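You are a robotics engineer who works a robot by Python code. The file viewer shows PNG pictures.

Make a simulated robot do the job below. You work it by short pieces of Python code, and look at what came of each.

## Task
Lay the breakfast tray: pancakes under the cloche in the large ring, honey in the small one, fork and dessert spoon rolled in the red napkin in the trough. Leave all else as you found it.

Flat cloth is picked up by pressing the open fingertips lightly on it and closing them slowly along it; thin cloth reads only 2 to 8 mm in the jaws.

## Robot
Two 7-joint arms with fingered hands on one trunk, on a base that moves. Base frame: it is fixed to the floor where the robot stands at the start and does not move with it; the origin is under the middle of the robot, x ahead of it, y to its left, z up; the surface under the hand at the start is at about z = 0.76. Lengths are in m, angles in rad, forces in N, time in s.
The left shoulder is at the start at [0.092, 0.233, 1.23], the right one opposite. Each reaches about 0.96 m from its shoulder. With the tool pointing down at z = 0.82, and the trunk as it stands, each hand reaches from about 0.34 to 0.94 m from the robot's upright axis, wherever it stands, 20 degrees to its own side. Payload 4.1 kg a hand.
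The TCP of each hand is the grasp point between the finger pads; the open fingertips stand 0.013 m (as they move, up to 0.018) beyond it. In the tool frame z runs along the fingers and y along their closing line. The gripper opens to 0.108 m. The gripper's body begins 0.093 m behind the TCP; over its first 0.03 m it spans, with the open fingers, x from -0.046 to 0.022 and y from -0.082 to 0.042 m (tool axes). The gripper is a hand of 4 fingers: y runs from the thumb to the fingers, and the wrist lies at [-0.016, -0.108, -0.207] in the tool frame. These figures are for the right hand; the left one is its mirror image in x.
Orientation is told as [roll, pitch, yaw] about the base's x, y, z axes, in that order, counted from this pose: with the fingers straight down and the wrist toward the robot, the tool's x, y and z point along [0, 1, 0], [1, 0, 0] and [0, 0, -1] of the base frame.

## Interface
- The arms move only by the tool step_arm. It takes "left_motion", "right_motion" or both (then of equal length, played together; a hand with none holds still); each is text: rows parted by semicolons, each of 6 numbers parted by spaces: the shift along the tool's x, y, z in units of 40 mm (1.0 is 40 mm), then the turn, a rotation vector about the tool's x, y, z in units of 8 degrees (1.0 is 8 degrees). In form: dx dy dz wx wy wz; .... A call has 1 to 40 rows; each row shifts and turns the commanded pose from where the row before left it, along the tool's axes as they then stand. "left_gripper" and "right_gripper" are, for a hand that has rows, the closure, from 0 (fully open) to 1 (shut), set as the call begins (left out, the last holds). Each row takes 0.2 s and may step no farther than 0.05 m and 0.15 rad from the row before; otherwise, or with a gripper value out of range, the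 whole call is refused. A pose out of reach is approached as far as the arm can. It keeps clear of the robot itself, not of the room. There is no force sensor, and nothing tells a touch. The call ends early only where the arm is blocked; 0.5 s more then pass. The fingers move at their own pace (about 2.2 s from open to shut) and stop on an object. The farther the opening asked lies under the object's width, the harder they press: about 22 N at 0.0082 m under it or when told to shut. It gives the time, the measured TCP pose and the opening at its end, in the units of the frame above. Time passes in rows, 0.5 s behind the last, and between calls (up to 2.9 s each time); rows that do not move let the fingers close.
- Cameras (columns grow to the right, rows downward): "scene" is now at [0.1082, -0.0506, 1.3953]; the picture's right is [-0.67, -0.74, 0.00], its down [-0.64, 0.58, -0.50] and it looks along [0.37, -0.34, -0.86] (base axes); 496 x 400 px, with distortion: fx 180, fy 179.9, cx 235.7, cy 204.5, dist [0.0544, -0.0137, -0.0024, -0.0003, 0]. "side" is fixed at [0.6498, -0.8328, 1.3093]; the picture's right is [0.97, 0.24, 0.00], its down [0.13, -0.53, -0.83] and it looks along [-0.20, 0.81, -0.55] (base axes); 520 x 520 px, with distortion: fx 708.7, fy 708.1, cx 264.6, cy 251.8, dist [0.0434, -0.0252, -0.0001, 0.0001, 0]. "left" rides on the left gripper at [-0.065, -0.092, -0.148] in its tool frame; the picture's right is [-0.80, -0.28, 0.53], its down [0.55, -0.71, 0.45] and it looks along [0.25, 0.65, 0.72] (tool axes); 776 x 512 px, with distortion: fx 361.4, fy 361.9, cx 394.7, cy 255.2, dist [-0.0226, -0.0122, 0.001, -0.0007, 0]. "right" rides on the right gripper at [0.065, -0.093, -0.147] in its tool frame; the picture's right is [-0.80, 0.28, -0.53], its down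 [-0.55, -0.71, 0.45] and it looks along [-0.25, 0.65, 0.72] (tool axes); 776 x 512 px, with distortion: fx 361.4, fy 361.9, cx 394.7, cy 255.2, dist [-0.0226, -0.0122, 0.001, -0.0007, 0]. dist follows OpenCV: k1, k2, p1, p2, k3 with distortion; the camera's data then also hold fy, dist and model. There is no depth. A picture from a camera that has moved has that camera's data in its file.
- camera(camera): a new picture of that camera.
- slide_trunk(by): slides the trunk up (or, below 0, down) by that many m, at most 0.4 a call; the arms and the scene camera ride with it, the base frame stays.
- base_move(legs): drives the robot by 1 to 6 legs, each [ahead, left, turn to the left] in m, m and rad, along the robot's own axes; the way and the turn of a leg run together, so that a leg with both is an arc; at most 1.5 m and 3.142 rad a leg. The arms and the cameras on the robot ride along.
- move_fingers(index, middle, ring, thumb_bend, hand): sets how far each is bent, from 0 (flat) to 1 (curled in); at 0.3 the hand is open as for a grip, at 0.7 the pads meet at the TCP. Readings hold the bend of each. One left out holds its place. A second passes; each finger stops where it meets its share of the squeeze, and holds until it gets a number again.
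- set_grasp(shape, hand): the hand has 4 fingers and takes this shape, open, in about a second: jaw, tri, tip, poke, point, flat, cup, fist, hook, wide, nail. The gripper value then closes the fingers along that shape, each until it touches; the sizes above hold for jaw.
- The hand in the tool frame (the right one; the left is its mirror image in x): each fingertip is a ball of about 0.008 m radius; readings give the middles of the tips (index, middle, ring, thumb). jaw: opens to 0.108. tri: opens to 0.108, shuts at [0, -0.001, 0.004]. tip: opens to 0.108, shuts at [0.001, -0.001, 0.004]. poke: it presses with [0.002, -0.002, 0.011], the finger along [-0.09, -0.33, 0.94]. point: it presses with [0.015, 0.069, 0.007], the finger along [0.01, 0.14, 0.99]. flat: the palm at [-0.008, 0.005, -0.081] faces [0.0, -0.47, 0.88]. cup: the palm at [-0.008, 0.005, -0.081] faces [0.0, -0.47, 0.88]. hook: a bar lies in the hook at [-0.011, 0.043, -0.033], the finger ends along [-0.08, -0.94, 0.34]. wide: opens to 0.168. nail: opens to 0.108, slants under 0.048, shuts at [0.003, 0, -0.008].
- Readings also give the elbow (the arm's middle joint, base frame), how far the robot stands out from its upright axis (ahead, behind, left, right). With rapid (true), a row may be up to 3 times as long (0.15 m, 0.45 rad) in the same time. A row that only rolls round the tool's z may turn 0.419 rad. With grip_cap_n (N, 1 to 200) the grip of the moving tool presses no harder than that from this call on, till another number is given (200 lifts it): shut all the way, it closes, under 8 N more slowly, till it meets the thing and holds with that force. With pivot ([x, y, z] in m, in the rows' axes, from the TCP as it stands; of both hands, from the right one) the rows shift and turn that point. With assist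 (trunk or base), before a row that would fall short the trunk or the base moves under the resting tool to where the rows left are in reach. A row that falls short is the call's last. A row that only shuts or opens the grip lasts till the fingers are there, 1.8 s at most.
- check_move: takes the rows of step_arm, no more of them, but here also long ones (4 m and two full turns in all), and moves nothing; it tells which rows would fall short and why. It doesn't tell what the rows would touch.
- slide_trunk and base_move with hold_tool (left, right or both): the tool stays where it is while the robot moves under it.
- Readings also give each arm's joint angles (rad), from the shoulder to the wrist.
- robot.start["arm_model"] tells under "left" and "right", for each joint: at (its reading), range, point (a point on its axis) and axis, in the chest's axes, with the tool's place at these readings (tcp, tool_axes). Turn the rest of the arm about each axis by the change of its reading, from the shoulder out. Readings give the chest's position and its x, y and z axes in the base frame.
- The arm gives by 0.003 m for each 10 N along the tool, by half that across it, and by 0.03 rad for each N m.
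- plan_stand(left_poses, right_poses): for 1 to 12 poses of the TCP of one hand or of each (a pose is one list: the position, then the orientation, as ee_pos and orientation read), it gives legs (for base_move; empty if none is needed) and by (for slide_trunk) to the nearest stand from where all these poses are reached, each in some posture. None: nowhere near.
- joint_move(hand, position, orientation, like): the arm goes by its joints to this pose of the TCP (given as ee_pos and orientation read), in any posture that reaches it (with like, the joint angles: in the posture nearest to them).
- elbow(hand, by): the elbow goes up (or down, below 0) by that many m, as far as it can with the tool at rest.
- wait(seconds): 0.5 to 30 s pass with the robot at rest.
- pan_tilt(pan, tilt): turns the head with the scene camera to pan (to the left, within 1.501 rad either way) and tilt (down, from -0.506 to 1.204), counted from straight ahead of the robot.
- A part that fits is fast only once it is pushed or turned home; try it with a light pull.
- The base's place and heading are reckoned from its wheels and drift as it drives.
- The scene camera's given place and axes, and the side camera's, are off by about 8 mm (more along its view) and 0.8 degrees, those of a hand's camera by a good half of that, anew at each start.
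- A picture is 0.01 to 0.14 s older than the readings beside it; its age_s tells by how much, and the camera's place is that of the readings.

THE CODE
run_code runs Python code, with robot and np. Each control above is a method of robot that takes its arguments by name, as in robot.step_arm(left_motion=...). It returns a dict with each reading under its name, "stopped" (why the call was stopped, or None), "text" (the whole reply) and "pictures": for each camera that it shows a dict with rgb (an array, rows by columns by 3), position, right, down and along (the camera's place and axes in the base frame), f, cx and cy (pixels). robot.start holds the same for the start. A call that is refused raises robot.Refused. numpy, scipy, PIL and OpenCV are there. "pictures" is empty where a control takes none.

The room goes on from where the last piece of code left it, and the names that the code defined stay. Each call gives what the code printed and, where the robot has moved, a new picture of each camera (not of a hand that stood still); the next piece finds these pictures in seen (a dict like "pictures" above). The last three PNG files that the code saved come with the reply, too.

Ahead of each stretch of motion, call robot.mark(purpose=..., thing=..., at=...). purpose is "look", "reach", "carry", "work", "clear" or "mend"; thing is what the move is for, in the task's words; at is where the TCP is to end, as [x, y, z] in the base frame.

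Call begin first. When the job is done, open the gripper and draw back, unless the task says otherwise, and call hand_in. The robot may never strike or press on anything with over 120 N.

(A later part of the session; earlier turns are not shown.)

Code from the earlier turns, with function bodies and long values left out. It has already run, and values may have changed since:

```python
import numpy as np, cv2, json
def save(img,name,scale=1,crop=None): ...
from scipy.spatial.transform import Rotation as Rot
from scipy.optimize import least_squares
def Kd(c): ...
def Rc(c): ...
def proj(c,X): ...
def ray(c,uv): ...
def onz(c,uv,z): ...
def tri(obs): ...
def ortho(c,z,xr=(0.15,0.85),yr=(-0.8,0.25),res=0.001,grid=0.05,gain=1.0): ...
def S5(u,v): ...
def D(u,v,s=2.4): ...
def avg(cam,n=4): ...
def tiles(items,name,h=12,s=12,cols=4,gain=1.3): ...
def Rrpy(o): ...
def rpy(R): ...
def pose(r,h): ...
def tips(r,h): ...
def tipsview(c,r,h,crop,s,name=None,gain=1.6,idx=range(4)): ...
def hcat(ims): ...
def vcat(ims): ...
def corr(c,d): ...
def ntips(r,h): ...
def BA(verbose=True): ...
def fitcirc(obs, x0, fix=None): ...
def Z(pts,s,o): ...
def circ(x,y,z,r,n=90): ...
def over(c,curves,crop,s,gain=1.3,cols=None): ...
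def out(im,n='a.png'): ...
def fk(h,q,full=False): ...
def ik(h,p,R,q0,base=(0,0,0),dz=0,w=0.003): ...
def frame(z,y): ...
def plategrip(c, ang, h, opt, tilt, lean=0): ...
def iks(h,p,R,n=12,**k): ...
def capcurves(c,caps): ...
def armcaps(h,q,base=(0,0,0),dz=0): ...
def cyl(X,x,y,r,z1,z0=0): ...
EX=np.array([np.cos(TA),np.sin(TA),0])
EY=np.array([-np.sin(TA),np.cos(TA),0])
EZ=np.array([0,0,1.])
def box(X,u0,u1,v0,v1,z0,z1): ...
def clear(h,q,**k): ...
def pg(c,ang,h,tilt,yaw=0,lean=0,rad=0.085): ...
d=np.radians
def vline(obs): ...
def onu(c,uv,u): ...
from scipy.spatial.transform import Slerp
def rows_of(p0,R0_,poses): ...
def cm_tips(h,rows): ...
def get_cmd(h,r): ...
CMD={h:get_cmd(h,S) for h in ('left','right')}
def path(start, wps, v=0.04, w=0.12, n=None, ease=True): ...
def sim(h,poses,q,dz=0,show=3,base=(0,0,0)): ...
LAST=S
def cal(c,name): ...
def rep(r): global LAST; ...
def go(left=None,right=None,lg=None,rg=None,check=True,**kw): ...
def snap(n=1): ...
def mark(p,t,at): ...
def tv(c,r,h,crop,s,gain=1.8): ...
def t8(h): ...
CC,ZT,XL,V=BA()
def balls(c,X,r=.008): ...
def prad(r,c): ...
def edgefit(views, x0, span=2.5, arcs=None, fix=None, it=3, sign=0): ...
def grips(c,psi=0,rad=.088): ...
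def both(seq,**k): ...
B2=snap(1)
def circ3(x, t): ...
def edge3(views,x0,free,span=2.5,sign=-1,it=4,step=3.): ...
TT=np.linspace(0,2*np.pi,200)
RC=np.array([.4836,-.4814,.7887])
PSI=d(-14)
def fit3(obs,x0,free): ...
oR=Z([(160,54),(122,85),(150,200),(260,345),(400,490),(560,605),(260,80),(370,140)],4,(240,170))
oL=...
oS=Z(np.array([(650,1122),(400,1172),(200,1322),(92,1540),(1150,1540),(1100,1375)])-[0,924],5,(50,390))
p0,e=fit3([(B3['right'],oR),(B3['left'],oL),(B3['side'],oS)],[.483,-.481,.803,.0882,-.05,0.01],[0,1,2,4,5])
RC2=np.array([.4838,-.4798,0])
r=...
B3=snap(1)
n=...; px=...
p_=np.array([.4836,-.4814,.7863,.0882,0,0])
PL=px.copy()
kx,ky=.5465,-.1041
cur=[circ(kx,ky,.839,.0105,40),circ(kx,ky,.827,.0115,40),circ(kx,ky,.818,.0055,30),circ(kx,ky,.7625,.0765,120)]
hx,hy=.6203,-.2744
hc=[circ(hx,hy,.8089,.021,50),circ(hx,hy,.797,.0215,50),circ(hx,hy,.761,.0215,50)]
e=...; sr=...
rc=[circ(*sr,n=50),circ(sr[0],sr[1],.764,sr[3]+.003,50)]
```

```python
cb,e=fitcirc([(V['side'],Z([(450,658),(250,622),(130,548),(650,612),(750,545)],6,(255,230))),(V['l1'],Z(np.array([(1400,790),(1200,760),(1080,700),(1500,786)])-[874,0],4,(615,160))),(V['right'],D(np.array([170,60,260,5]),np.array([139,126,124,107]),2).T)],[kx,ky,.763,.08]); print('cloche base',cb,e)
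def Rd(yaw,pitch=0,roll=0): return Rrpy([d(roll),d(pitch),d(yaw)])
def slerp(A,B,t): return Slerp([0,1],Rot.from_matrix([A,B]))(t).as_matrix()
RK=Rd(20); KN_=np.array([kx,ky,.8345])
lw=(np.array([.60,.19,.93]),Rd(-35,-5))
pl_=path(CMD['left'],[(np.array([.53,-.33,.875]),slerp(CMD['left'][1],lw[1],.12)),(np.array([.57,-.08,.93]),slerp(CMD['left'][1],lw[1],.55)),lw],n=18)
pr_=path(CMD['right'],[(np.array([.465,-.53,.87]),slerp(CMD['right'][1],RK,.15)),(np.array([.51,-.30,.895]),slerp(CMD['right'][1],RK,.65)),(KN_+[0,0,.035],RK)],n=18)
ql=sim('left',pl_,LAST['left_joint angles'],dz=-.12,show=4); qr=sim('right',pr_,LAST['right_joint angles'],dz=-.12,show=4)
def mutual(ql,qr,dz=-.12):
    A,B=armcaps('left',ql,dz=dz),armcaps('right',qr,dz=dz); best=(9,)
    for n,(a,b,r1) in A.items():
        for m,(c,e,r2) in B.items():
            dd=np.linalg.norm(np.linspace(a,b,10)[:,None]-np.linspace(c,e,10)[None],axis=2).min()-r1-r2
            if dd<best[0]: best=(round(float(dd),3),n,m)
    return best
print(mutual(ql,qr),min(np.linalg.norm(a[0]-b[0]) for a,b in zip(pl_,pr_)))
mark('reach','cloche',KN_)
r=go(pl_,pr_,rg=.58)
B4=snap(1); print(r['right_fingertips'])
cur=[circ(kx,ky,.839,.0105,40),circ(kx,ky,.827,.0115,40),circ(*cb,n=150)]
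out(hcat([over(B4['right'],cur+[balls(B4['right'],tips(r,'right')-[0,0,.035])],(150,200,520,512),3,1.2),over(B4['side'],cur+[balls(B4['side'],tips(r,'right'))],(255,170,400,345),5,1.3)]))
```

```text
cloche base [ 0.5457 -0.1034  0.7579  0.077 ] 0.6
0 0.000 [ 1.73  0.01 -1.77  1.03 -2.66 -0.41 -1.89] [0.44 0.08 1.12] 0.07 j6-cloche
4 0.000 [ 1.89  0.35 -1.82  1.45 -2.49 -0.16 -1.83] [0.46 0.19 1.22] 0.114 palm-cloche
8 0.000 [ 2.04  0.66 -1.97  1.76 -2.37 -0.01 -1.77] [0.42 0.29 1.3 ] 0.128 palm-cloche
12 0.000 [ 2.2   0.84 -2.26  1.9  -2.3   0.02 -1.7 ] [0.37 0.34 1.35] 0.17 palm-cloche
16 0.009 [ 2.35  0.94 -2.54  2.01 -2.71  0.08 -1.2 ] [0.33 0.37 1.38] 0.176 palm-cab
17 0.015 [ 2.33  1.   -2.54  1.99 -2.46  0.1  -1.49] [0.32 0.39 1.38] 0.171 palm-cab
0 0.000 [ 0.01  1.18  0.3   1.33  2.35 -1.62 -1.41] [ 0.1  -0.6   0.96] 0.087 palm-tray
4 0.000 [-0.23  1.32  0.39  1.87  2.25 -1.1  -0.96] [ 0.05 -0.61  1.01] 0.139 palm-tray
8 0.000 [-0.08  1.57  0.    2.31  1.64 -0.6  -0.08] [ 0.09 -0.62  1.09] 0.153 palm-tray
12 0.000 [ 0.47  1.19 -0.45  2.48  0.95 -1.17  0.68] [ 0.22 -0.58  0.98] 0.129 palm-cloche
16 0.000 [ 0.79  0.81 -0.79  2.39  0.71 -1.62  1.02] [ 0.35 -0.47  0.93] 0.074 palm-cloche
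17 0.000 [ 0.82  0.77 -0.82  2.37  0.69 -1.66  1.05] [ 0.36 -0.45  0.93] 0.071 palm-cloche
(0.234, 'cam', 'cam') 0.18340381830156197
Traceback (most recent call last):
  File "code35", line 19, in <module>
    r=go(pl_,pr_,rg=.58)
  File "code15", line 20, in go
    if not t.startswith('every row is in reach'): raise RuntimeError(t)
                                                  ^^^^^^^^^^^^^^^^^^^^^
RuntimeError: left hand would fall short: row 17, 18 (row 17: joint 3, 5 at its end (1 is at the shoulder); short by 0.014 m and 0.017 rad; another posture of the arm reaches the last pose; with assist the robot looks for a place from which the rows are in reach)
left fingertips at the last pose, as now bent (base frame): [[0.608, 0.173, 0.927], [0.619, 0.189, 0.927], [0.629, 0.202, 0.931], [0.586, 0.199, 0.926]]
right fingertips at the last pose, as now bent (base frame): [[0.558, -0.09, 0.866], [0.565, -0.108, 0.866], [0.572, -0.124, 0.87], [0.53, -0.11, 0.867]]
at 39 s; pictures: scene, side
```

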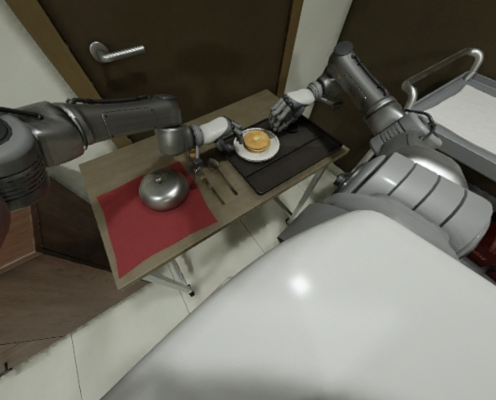

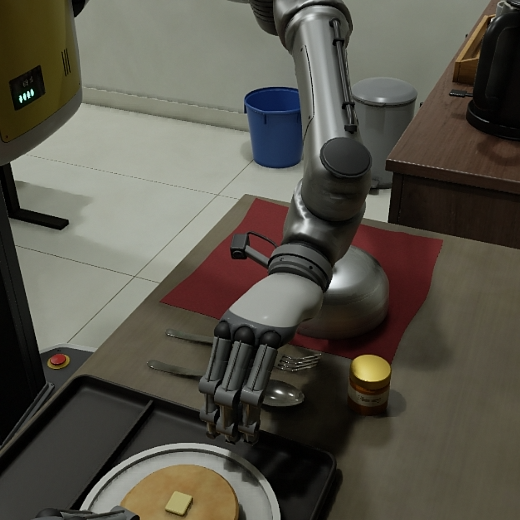

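```python
def UV(u,v,z): return EX*u+EY*v+EZ*z
print({n:(round(XL[n]@EX,3),round(XL[n]@EY,3)) for n in ('nFR','nNR','nNL','nFL','tNL','tFL','spE','fkE','hon')})
for pos,yaw,pit in (((.66,.12,.92),-9,0),((.66,.16,.92),-15,0),((.62,.16,.92),-9,0),((.66,.12,.92),-25,0)):
    lw=(np.array(pos),Rd(yaw,pit))
    pl_=path(CMD['left'],[(np.array([.54,-.33,.875]),slerp(CMD['left'][1],lw[1],.12)),(np.array([.61,-.10,.92]),slerp(CMD['left'][1],lw[1],.6)),lw],n=18)
    later=[(UV(.65,.13,.775),Rd(-20)),(UV(.53,.13,.80),Rd(-20)),(UV(.38,.13,.775),Rd(-20)),(UV(.5,.13,.92),Rd(-20)),(UV(.72,.13,.79),Rd(-20))]
    print(pos,yaw,robot.check_move(left_motion=rows_of(*CMD['left'],pl_+later))['text'].split('\n')[0])
    q=sim('left',pl_,LAST['left_joint angles'],dz=-.12,show=6)
sim('left',later,np.array([1.5,.59,-1.29,1.47,-2.16,1.32,-1.88]),dz=-.12,show=1)
```

```text
{'nFR': (np.float64(0.665), np.float64(-0.115)), 'nNR': (np.float64(0.36), np.float64(-0.106)), 'nNL': (np.float64(0.361), np.float64(0.199)), 'nFL': (np.float64(0.666), np.float64(0.189)), 'tNL': (np.float64(0.337), np.float64(0.209)), 'tFL': (np.float64(0.857), np.float64(0.209)), 'spE': (np.float64(0.409), np.float64(-0.212)), 'fkE': (np.float64(0.398), np.float64(-0.156)), 'hon': (np.float64(0.656), np.float64(-0.173))}
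(0.66, 0.12, 0.92) -9 every row is in reach
0 0.000 [ 1.73  0.01 -1.77  1.02 -2.66 -0.41 -1.88] [0.44 0.08 1.12] 0.07 j6-cloche
6 0.000 [ 1.95  0.43 -1.86  1.54 -2.36  0.04 -1.74] [0.45 0.21 1.25] 0.121 palm-cloche
12 0.000 [ 2.21  0.61 -2.24  1.72 -1.97  0.22 -1.63] [0.4  0.26 1.35] 0.151 palm-cloche
17 0.000 [ 2.24  0.75 -2.46  1.68 -1.48  0.38 -1.99] [0.38 0.31 1.36] 0.184 palm-cab
(0.66, 0.16, 0.92) -15 every row is in reach
0 0.000 [ 1.73  0.01 -1.77  1.02 -2.66 -0.41 -1.88] [0.44 0.08 1.12] 0.07 j6-cloche
6 0.000 [ 1.99  0.44 -1.92  1.55 -2.35  0.01 -1.71] [0.44 0.21 1.27] 0.123 palm-cloche
12 0.000 [ 2.29  0.58 -2.4   1.72 -2.06  0.06 -1.51] [0.38 0.24 1.37] 0.16 palm-cloche
17 0.000 [ 2.17  0.91 -2.41  1.69 -1.42  0.36 -2.28] [0.37 0.37 1.34] 0.17 palm-cab
(0.62, 0.16, 0.92) -9 every row is in reach
0 0.000 [ 1.73  0.01 -1.77  1.02 -2.65 -0.41 -1.88] [0.44 0.08 1.12] 0.07 j6-cloche
6 0.000 [ 1.97  0.44 -1.9   1.54 -2.34  0.04 -1.72] [0.45 0.21 1.26] 0.123 palm-cloche
12 0.000 [ 2.21  0.68 -2.23  1.79 -2.02  0.28 -1.6 ] [0.39 0.28 1.35] 0.154 palm-cloche
17 0.000 [ 2.32  0.82 -2.53  1.84 -1.66  0.34 -1.82] [0.35 0.33 1.38] 0.171 palm-cab
(0.66, 0.12, 0.92) -25 left hand would fall short: row 17, 18, 19 (row 17: joint 3, 5 at its end (1 is at the shoulder); short by 0.03 m and 0.087 rad; another posture of the arm reaches the last pose; with assist the robot looks for a place from which the rows are in reach)
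0 0.000 [ 1.73  0.   -1.77  1.01 -2.66 -0.42 -1.88] [0.44 0.08 1.12] 0.07 j6-cloche
6 0.000 [ 1.99  0.41 -1.93  1.5  -2.41 -0.09 -1.71] [0.44 0.2  1.26] 0.122 palm-cloche
12 0.000 [ 2.28  0.54 -2.38  1.69 -2.21 -0.04 -1.46] [0.39 0.23 1.36] 0.153 palm-cloche
17 0.000 [ 1.99  0.97 -2.11  1.65 -1.45  0.49 -2.5 ] [0.39 0.4  1.29] 0.18 j6-kettle
0 0.000 [ 1.34  0.71 -1.36  1.56 -2.18  0.98 -2.18] [0.45 0.38 1.07] 0.056 palm-table
1 0.000 [ 1.32  0.84 -1.33  2.02 -2.28  1.2  -1.9 ] [0.43 0.42 1.08] 0.064 palm-cloche
2 0.000 [ 1.2   0.83 -1.35  2.46 -2.49  1.51 -1.6 ] [0.41 0.43 1.04] 0.056 palm-table
3 0.000 [ 1.42  0.92 -1.11  2.13 -2.05  1.39 -1.96] [0.42 0.43 1.13] 0.163 palm-cloche
4 0.000 [ 1.29  0.6  -1.2   1.27 -2.11  0.99 -2.47] [0.45 0.34 1.04] 0.071 palm-table
at 39 s; pictures: scene, side
```

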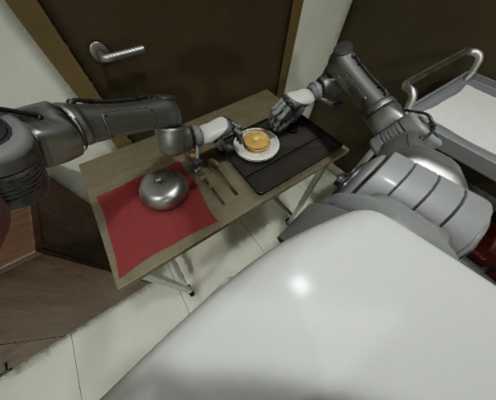

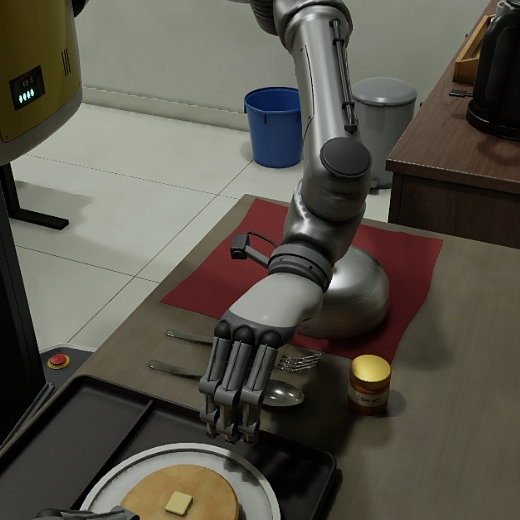

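```python
lw=(np.array([.66,.13,.92]),Rd(-9))
pl_=path(CMD['left'],[(np.array([.54,-.33,.875]),slerp(CMD['left'][1],lw[1],.12)),(np.array([.61,-.10,.92]),slerp(CMD['left'][1],lw[1],.6)),lw],n=18)
mark('reach','cloche',KN_)
r=go(pl_,pr_,rg=.58)
print(mutual(r['left_joint angles'],r['right_joint angles']))
B4=snap(1); print(r['right_fingertips'])
cur=[circ(kx,ky,.839,.0105,40),circ(kx,ky,.827,.0115,40),circ(*cb,n=150)]
out(hcat([over(B4['right'],cur+[balls(B4['right'],tips(r,'right')-[0,0,.035])],(150,200,520,512),3,1.2),over(B4['side'],cur+[balls(B4['side'],tips(r,'right'))],(255,170,400,345),5,1.3)]))
```

```text
t 43.5 stopped None chest [0.0046, 0.0001, 1.0906]
left [0.6615 0.1269 0.9196] err [ 1.5 -3.1 -0.4] rot [ 0.001  0.001 -0.004] w 0.0185 bend [0.64, 0.64, 0.64, 0.63] q [ 2.09  0.9  -2.17  1.7  -1.66  0.61 -1.98] 0.186 palm-cab
right [ 0.5462 -0.1039  0.8694] err [-0.3  0.2 -0.1] rot [0.004 0.001 0.006] w 0.045 bend [0.53, 0.53, 0.53, 0.55] q [ 0.87  0.83 -0.88  2.39  0.71 -1.61  1.11] 0.075 palm-cloche
(0.158, 'cam', 'cam')
[[0.0094, 0.0304, 0.004], [-0.0101, 0.0296, 0.0042], [-0.0281, 0.0306, 0.0003], [-0.0028, -0.0307, 0.0035]]
at 44 s; pictures: scene, right, left, side, a.png
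```

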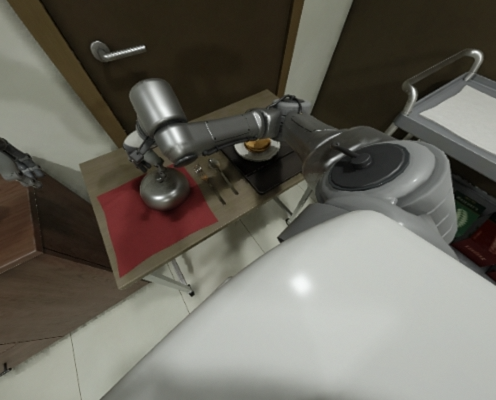

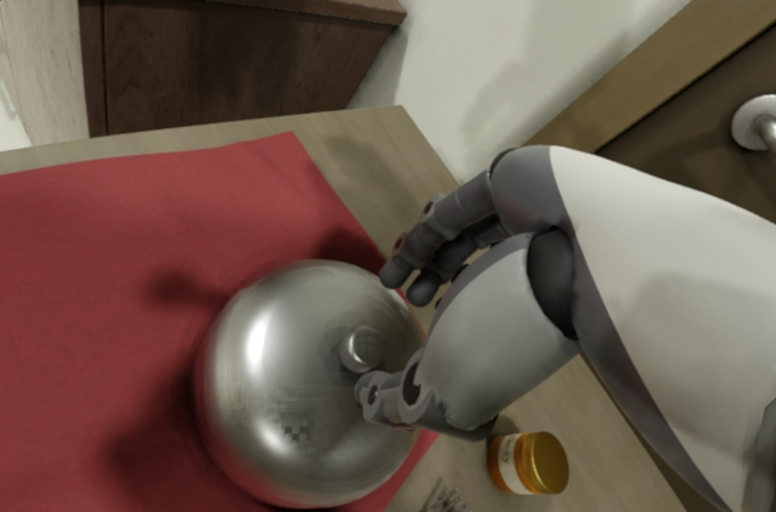

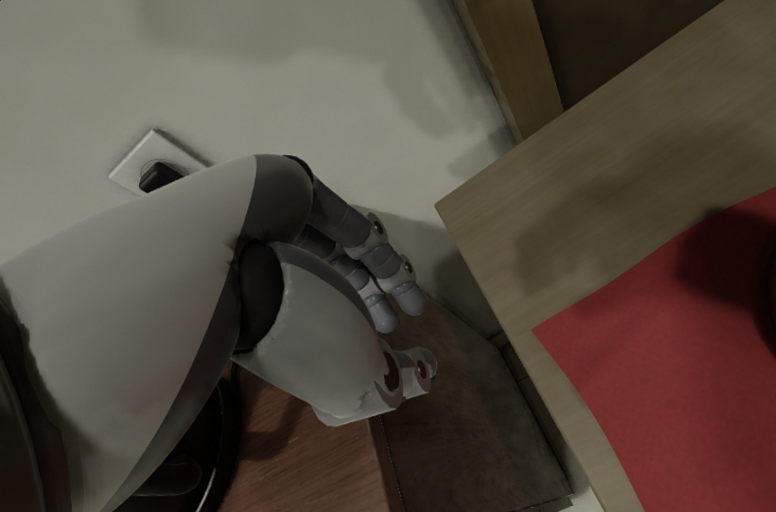

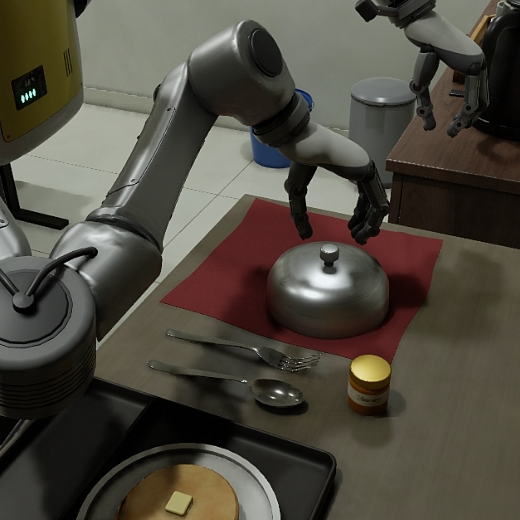

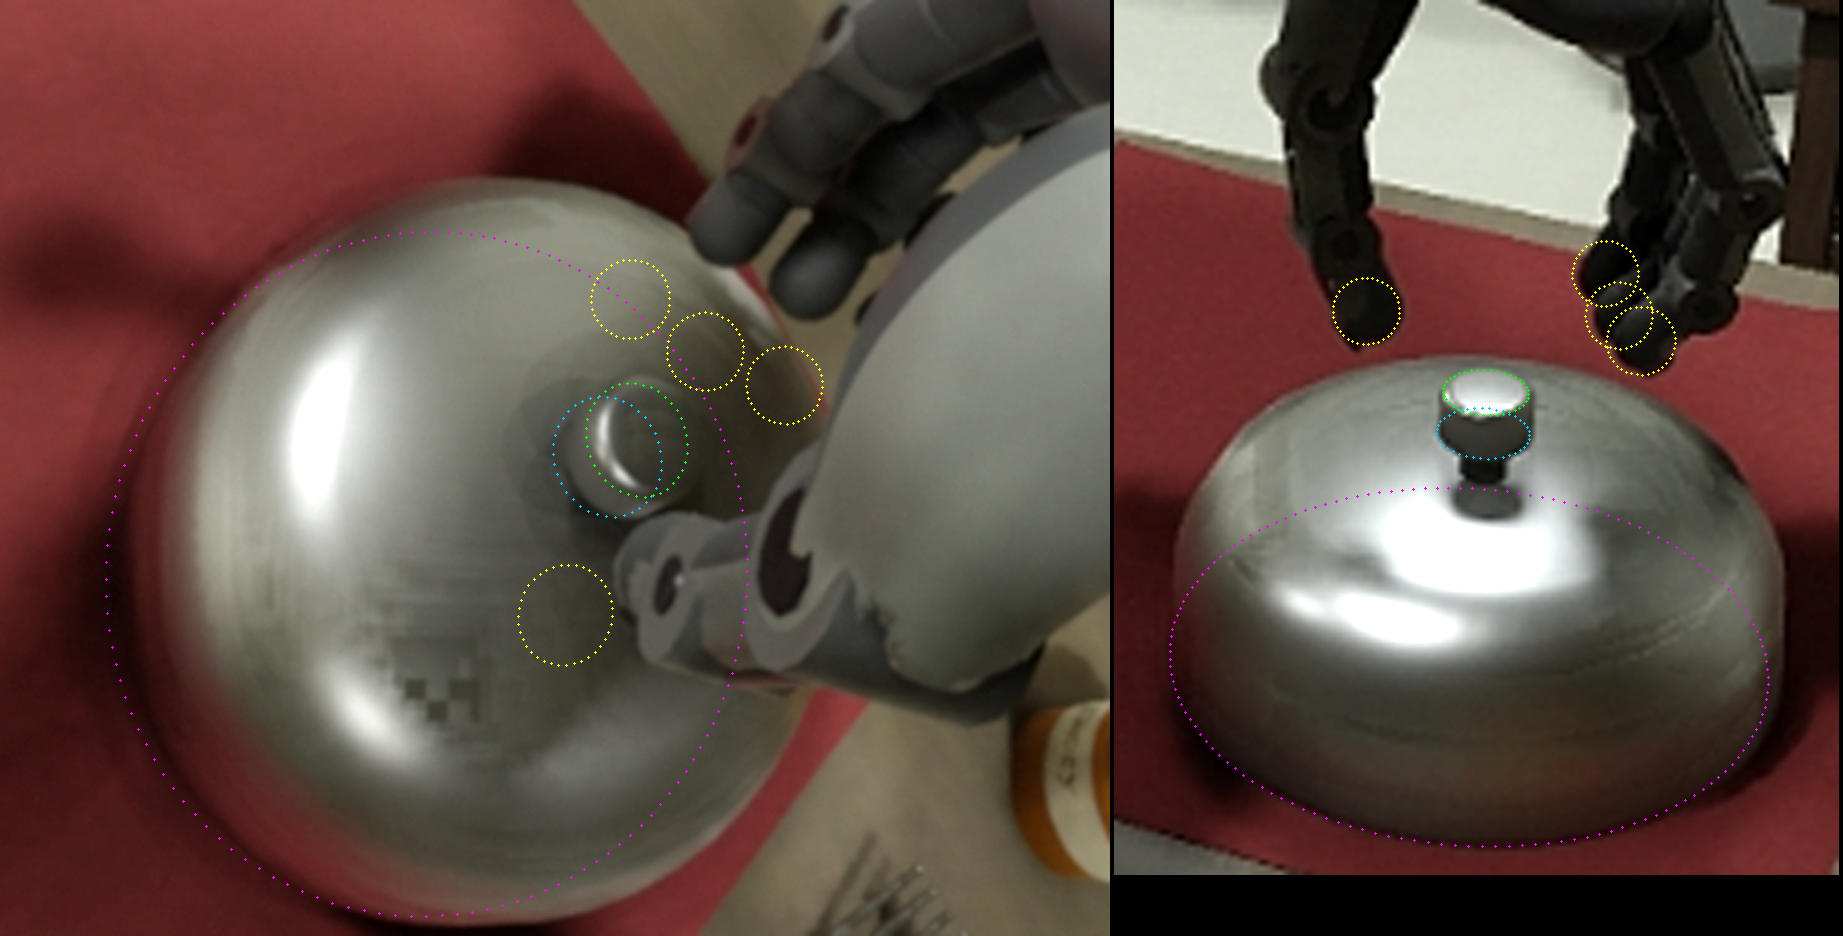

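```python
KG=np.array([.5472,-.1052,.8335])
r=go(None,path(CMD['right'],[(KG,RK)],n=3))
r=go(None,[CMD['right']],rg=1.0); print(r['right_fingertips'])
def trunk(by):
    r=robot.slide_trunk(by=by)
    for h in CMD: CMD[h]=get_cmd(h,r)
    rep(r); return r
if r['right_gripper_width']>0.012:
    mark('carry','cloche',[PL[0],PL[1],.852])
    r=trunk(.13); print(r['right_fingertips'])
B4=snap(1)
```

```text
t 44.6 stopped None chest [0.0046, 0.0001, 1.0906]
left [0.6615 0.1268 0.9196] err [ 1.5 -3.2 -0.4] rot [ 0.001  0.001 -0.004] w 0.0185 bend [0.64, 0.64, 0.64, 0.63] q [ 2.09  0.9  -2.17  1.7  -1.66  0.61 -1.98] 0.186 palm-cab
right [ 0.5482 -0.1051  0.8359] err [1.  0.1 2.4] rot [0.004 0.001 0.006] w 0.045 bend [0.53, 0.53, 0.53, 0.55] q [ 0.8   0.82 -0.92  2.36  0.62 -1.55  1.08] 0.04 palm-cloche
t 46.3 stopped None chest [0.0046, 0.0001, 1.0906]
left [0.6615 0.1269 0.9195] err [ 1.5 -3.1 -0.5] rot [ 0.001  0.001 -0.004] w 0.0185 bend [0.64, 0.64, 0.64, 0.63] q [ 2.09  0.9  -2.17  1.7  -1.66  0.61 -1.98] 0.186 palm-cab
right [ 0.5476 -0.1059  0.8334] err [ 0.4 -0.7 -0.1] rot [0.004 0.001 0.006] w 0.0171 bend [0.65, 0.66, 0.69, 0.62] q [ 0.8   0.82 -0.92  2.36  0.62 -1.55  1.09] 0.04 palm-cloche
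[[0.0098, 0.014, 0.004], [-0.0109, 0.0125, 0.0044], [-0.027, 0.0096, 0.0002], [-0.0006, -0.0188, 0.0032]]
t 48.5 stopped None chest [0.0049, 0.0003, 1.2206]
left [0.6631 0.1279 1.0488] err [ 1.9  0.9 -0.2] rot [ 0.001  0.002 -0.006] w 0.0185 bend [0.64, 0.64, 0.64, 0.63] q [ 2.09  0.9  -2.18  1.7  -1.66  0.6  -1.98] 0.231 palm-kettle
right [ 0.548  -0.1057  0.9638] err [ 0.9 -0.4 -1.2] rot [0.004 0.003 0.005] w 0.0136 bend [0.65, 0.67, 0.7, 0.63] q [ 0.8   0.82 -0.92  2.36  0.62 -1.55  1.09] 0.17 palm-cloche
[[0.0089, 0.0143, 0.0052], [-0.0109, 0.0125, 0.0044], [-0.0261, 0.0076, -0.0011], [0.0001, -0.0166, 0.0031]]
at 48 s; pictures: scene, right, left, side
```

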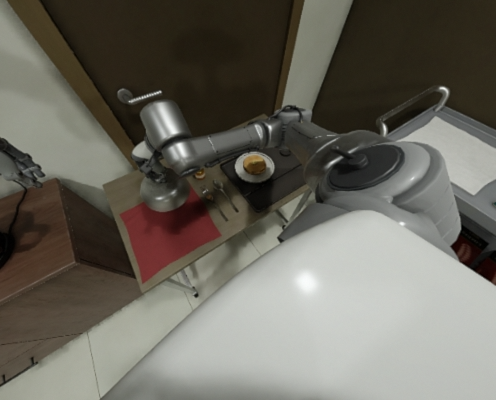

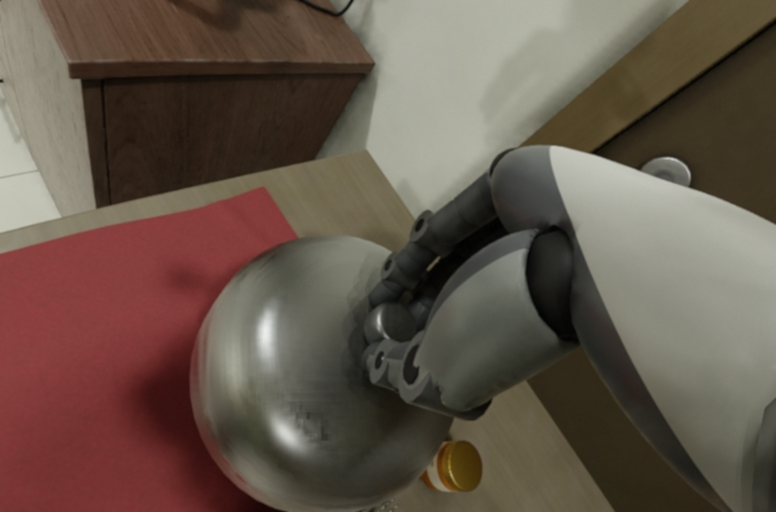

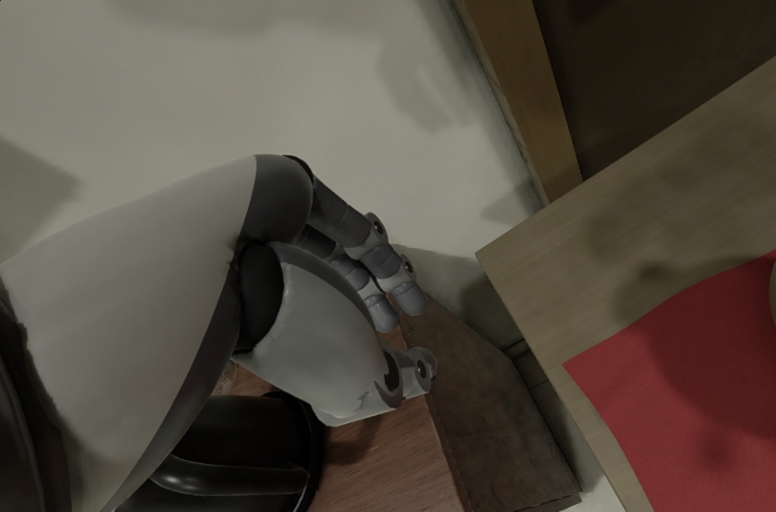

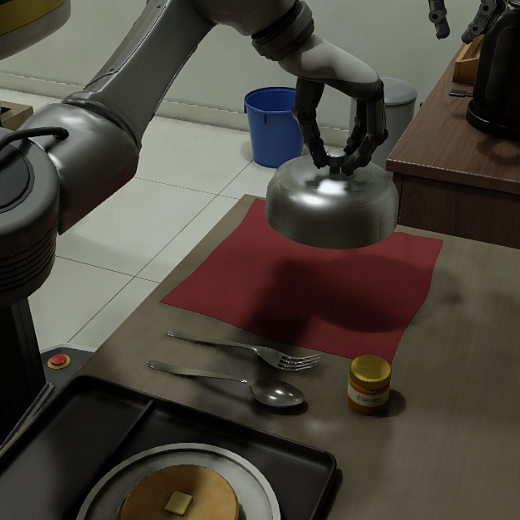

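```python
tg=np.array([PL[0],PL[1],.869])
pr_=path(CMD['right'],[(np.array([.52,-.28,.955]),RK),(np.array([PL[0]+.002,PL[1]+.015,.92]),RK),(tg+[0,0,.02],RK),(tg,RK)],v=.035)
sim('right',pr_,LAST['right_joint angles'],dz=.01,show=5)
r=go(None,pr_); print(r['right_fingertips'])
B5=snap(2)
cc=[circ(PL[0],PL[1],.797,.0795,150),circ3(PL,TT)]
out(vcat([over(B5['right'],cc,(150,200,520,512),3,1.2),hcat([over(B5['side'],cc,(50,340,330,520),4,1.3),over(B5['scene'],cc,(225,140,285,195),12,1.3)])]))
```

```text
0 0.000 [ 0.78  0.85 -0.91  2.36  0.63 -1.53  1.07] [ 0.34 -0.48  1.06] 0.166 palm-cloche
5 0.000 [ 0.46  1.29 -0.67  2.42  0.79 -1.15  0.87] [ 0.2  -0.59  1.13] 0.195 palm-honey
10 0.000 [ 0.05  1.74 -0.54  2.23  0.99 -0.49  0.63] [ 0.1  -0.62  1.27] 0.188 palm-tray
13 0.000 [ 0.01  1.65 -0.6   2.12  0.94 -0.43  0.54] [ 0.1  -0.62  1.23] 0.129 palm-tray
t 51.9 stopped None chest [0.004, -0.0013, 1.2206]
left [0.6605 0.1281 1.0496] err [-0.7  1.1  0.6] rot [ 0.001  0.    -0.004] w 0.0185 bend [0.64, 0.64, 0.64, 0.63] q [ 2.09  0.9  -2.18  1.7  -1.66  0.6  -1.99] 0.231 palm-kettle
right [ 0.4874 -0.4829  0.8703] err [ 2.8 -0.9  1.3] rot [-0.001  0.002 -0.   ] w 0.0132 bend [0.65, 0.67, 0.7, 0.63] q [-0.03  1.64 -0.55  2.13  0.95 -0.44  0.53] 0.134 palm-tray
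[[0.0089, 0.0143, 0.0052], [-0.0109, 0.0125, 0.0044], [-0.0261, 0.0076, -0.0011], [0.0001, -0.0166, 0.0031]]
at 52 s; pictures: scene, right, side, a.png
```

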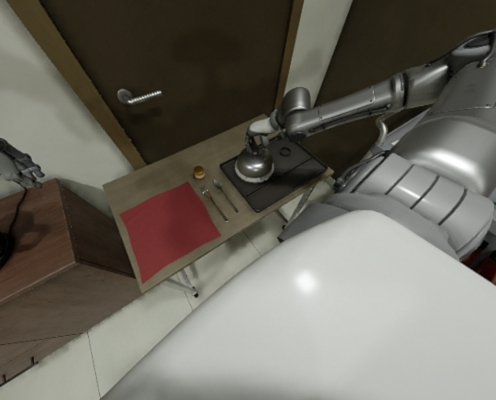

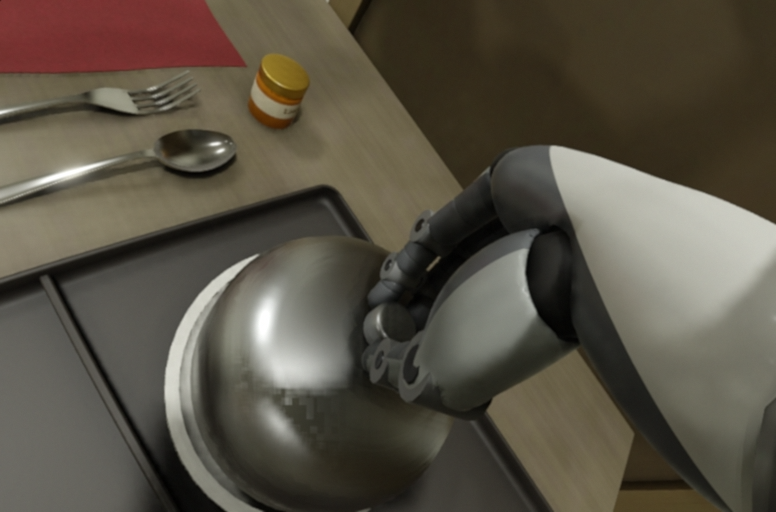

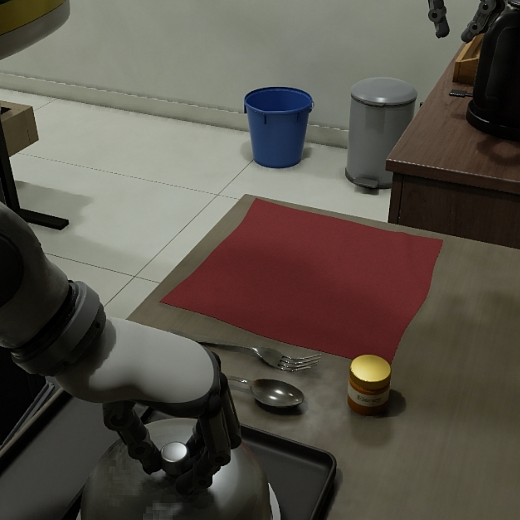

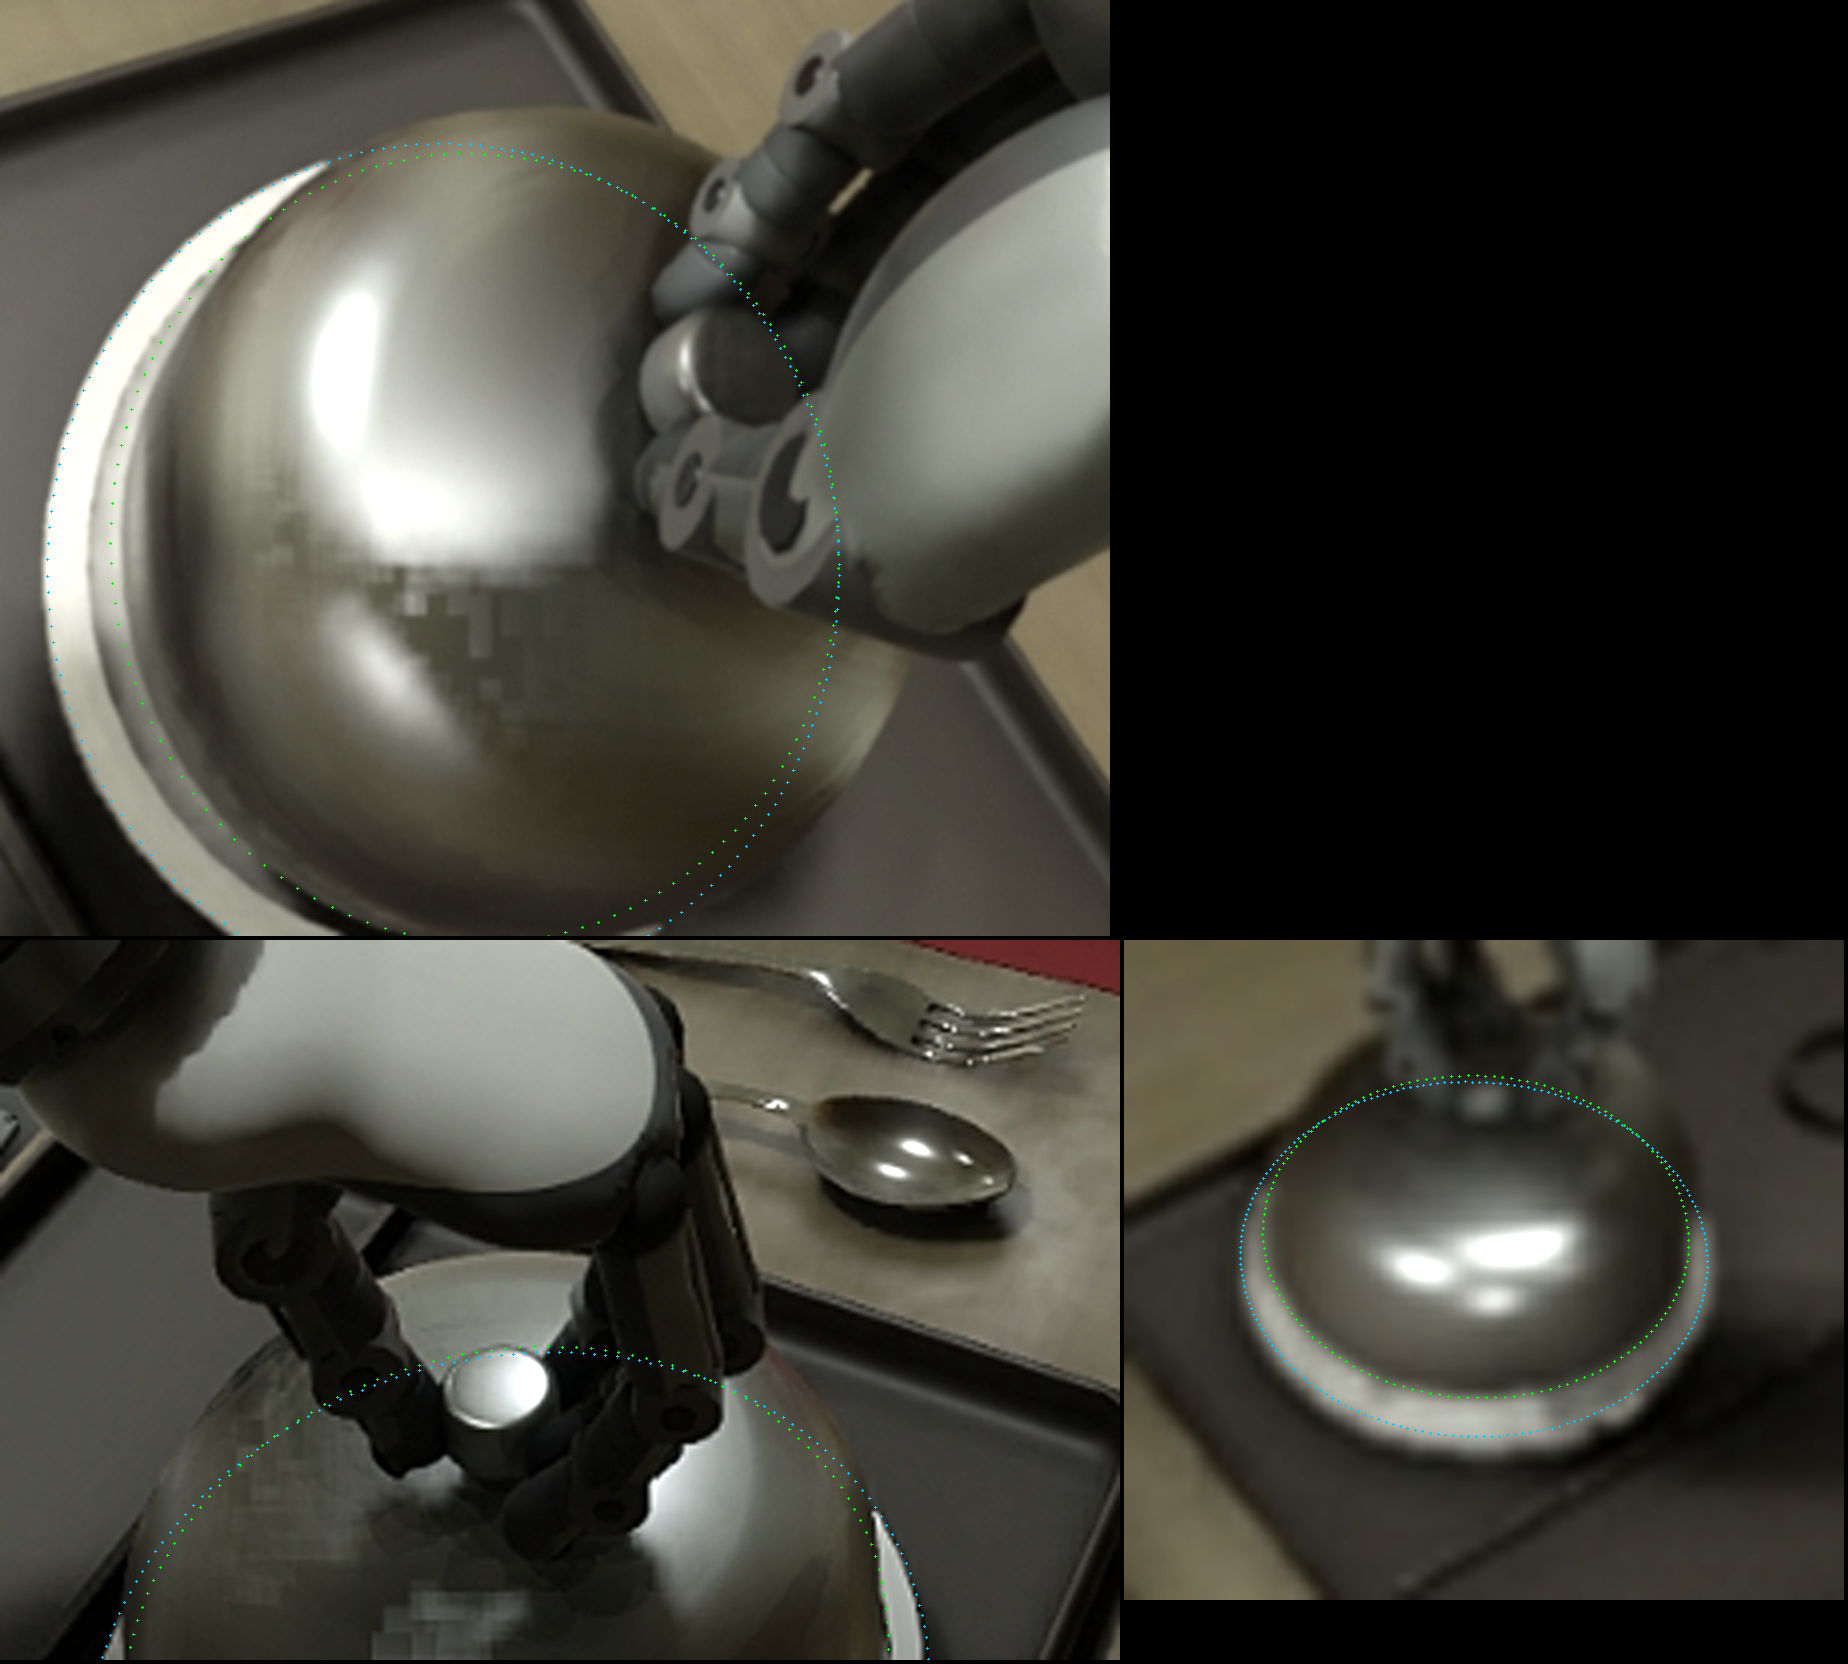

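```python
HS=np.array([0,.012,.024,.034,.043,.050,.055])
def clhull(c,ps,prof):
    R=Rot.from_rotvec([ps[3],ps[4],0]).as_matrix(); X=np.vstack([circ(0,0,h,r,181)[:-1] for h,r in zip(HS,prof)])@R.T+ps[:3]
    uv=proj(c,X); from scipy.spatial import ConvexHull
    H=ConvexHull(uv); return uv[H.vertices],H.equations
def silpts(c,ps,prof,ranges,span):
    P,eq=clhull(c,ps,prof); ctr=P.mean(0); g=cv2.GaussianBlur(c['rgb'].astype(np.float32),(0,0),.7); o=[]
    for a0,a1 in ranges:
        for a in np.radians(np.arange(a0,a1,4.)):
            dv=np.array([np.cos(a),np.sin(a)]); den=eq[:,:2]@dv; t=np.where(den>1e-6,-(eq[:,:2]@ctr+eq[:,2])/np.where(den>1e-6,den,1),1e9); i=t.argmin(); u=ctr+dv*t[i]; n=eq[i,:2]; tn=np.array([-n[1],n[0]])
            if not(5<u[0]<g.shape[1]-6 and 5<u[1]<g.shape[0]-6): continue
            s=np.arange(-span,span+.01,.1); q=(u+np.outer(s,n)).astype(np.float32)
            v=sum(cv2.remap(g,q[None,:,0]+np.float32(e*tn[0]),q[None,:,1]+np.float32(e*tn[1]),cv2.INTER_CUBIC)[0] for e in(-1,0,1))
            gr=np.convolve(np.linalg.norm(np.gradient(v,axis=0),axis=1),np.ones(5)/5,'same'); j=gr.argmax()
            if 1<j<len(s)-2: o.append(q[j])
    return np.array(o)
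def silres(c,ps,prof,pts):
    _,eq=clhull(c,ps,prof); return (pts@eq[:,:2].T+eq[:,2]).max(1)
prof=np.array([.078,.079,.079,.075,.066,.05,.025]); ps=np.array([.5465,-.1041,.7615,0,0])
vs=[(V['side'],[(0,360)]),(V['l1'],[(60,280)]),(V['r1'],[(-100,100)]),(V['right'],[(0,170)]),(B2['left'],[(60,200)])]
for span in (5,3,2):
    O=[(c,silpts(c,ps,prof,rg,span)) for c,rg in vs]
    o=least_squares(lambda x:np.r_[np.concatenate([silres(c,np.r_[x[:3],0,0],x[3:],p) for c,p in O]),(x[3:]-prof)*50,(x[2]-.7615)/.0005],np.r_[ps[:3],prof],loss='soft_l1',f_scale=.6,x_scale=.002); ps=np.r_[o.x[:3],0,0]; prof=o.x[3:]
print(ps,prof,np.median(np.abs(o.fun)))
def clfit(vs,p0,knob=None,free=[0,1,2,3,4]):
    p=np.array(p0,float)
    for span in (6,4,2.5,2):
        O=[(c,silpts(c,p,prof,rg,span*(.4 if c['name']=='scene' else 1))) for c,rg in vs]
        def res(y):
            x=p.copy();x[free]=y
            r=np.concatenate([silres(c,x,prof,q) for c,q in O if len(q)])
            if knob: r=np.r_[r,np.ravel([3*(proj(c,x[:3]+Rot.from_rotvec([x[3],x[4],0]).apply([0,0,.839-.7615]))[0]-uv) for c,uv in knob])]
            return r
        o=least_squares(res,p[free],loss='soft_l1',f_scale=.6,x_scale=.002); p[free]=o.x
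    return p,np.median(np.abs(o.fun)),O
def drawsil(c,p,pts,crop,s,gain=1.3):
    im=over(c,[],crop,s,gain); P,_=clhull(c,p,prof); cv2.polylines(im,[np.int32((P-crop[:2]+.5)*s)],True,(0,255,0),1)
    for q in pts: cv2.circle(im,tuple(np.int32((q-crop[:2]+.5)*s)),2,(255,0,255),-1)
    return im
pc,e,O=clfit([(B5['right'],[(20,70),(115,300)]),(B5['side'],[(185,215),(300,355)]),(B5['scene'],[(-30,210)])],[PL[0],PL[1],.797,0,0],knob=[(B5['side'],Z([(498,1387-940)],4,(50,340))[0])]); print(pc,e, 'plate',PL[:2])
print('plate in these views',edge3([(B5['right'],[(105,235)])],PL,[0,1]))
out(vcat([drawsil(B5['right'],pc,O[0][1],(150,200,520,512),3),hcat([drawsil(B5['side'],pc,O[1][1],(50,390,330,520),4),drawsil(B5['scene'],pc,O[2][1],(225,140,285,195),10)])]))
```

```text
[ 0.5467 -0.105   0.7607  0.      0.    ] [0.0795 0.0789 0.0785 0.0756 0.071  0.0627 0.025 ] 0.4387961081442029
[ 0.4856 -0.4841  0.7948 -0.0393  0.0141] 0.3274168221259117 plate [ 0.4846 -0.482 ]
plate in these views (array([ 0.4839, -0.4821,  0.7856,  0.0882, -0.0032, -0.0024]), 0.21, 29)
at 52 s; pictures: a.png
```

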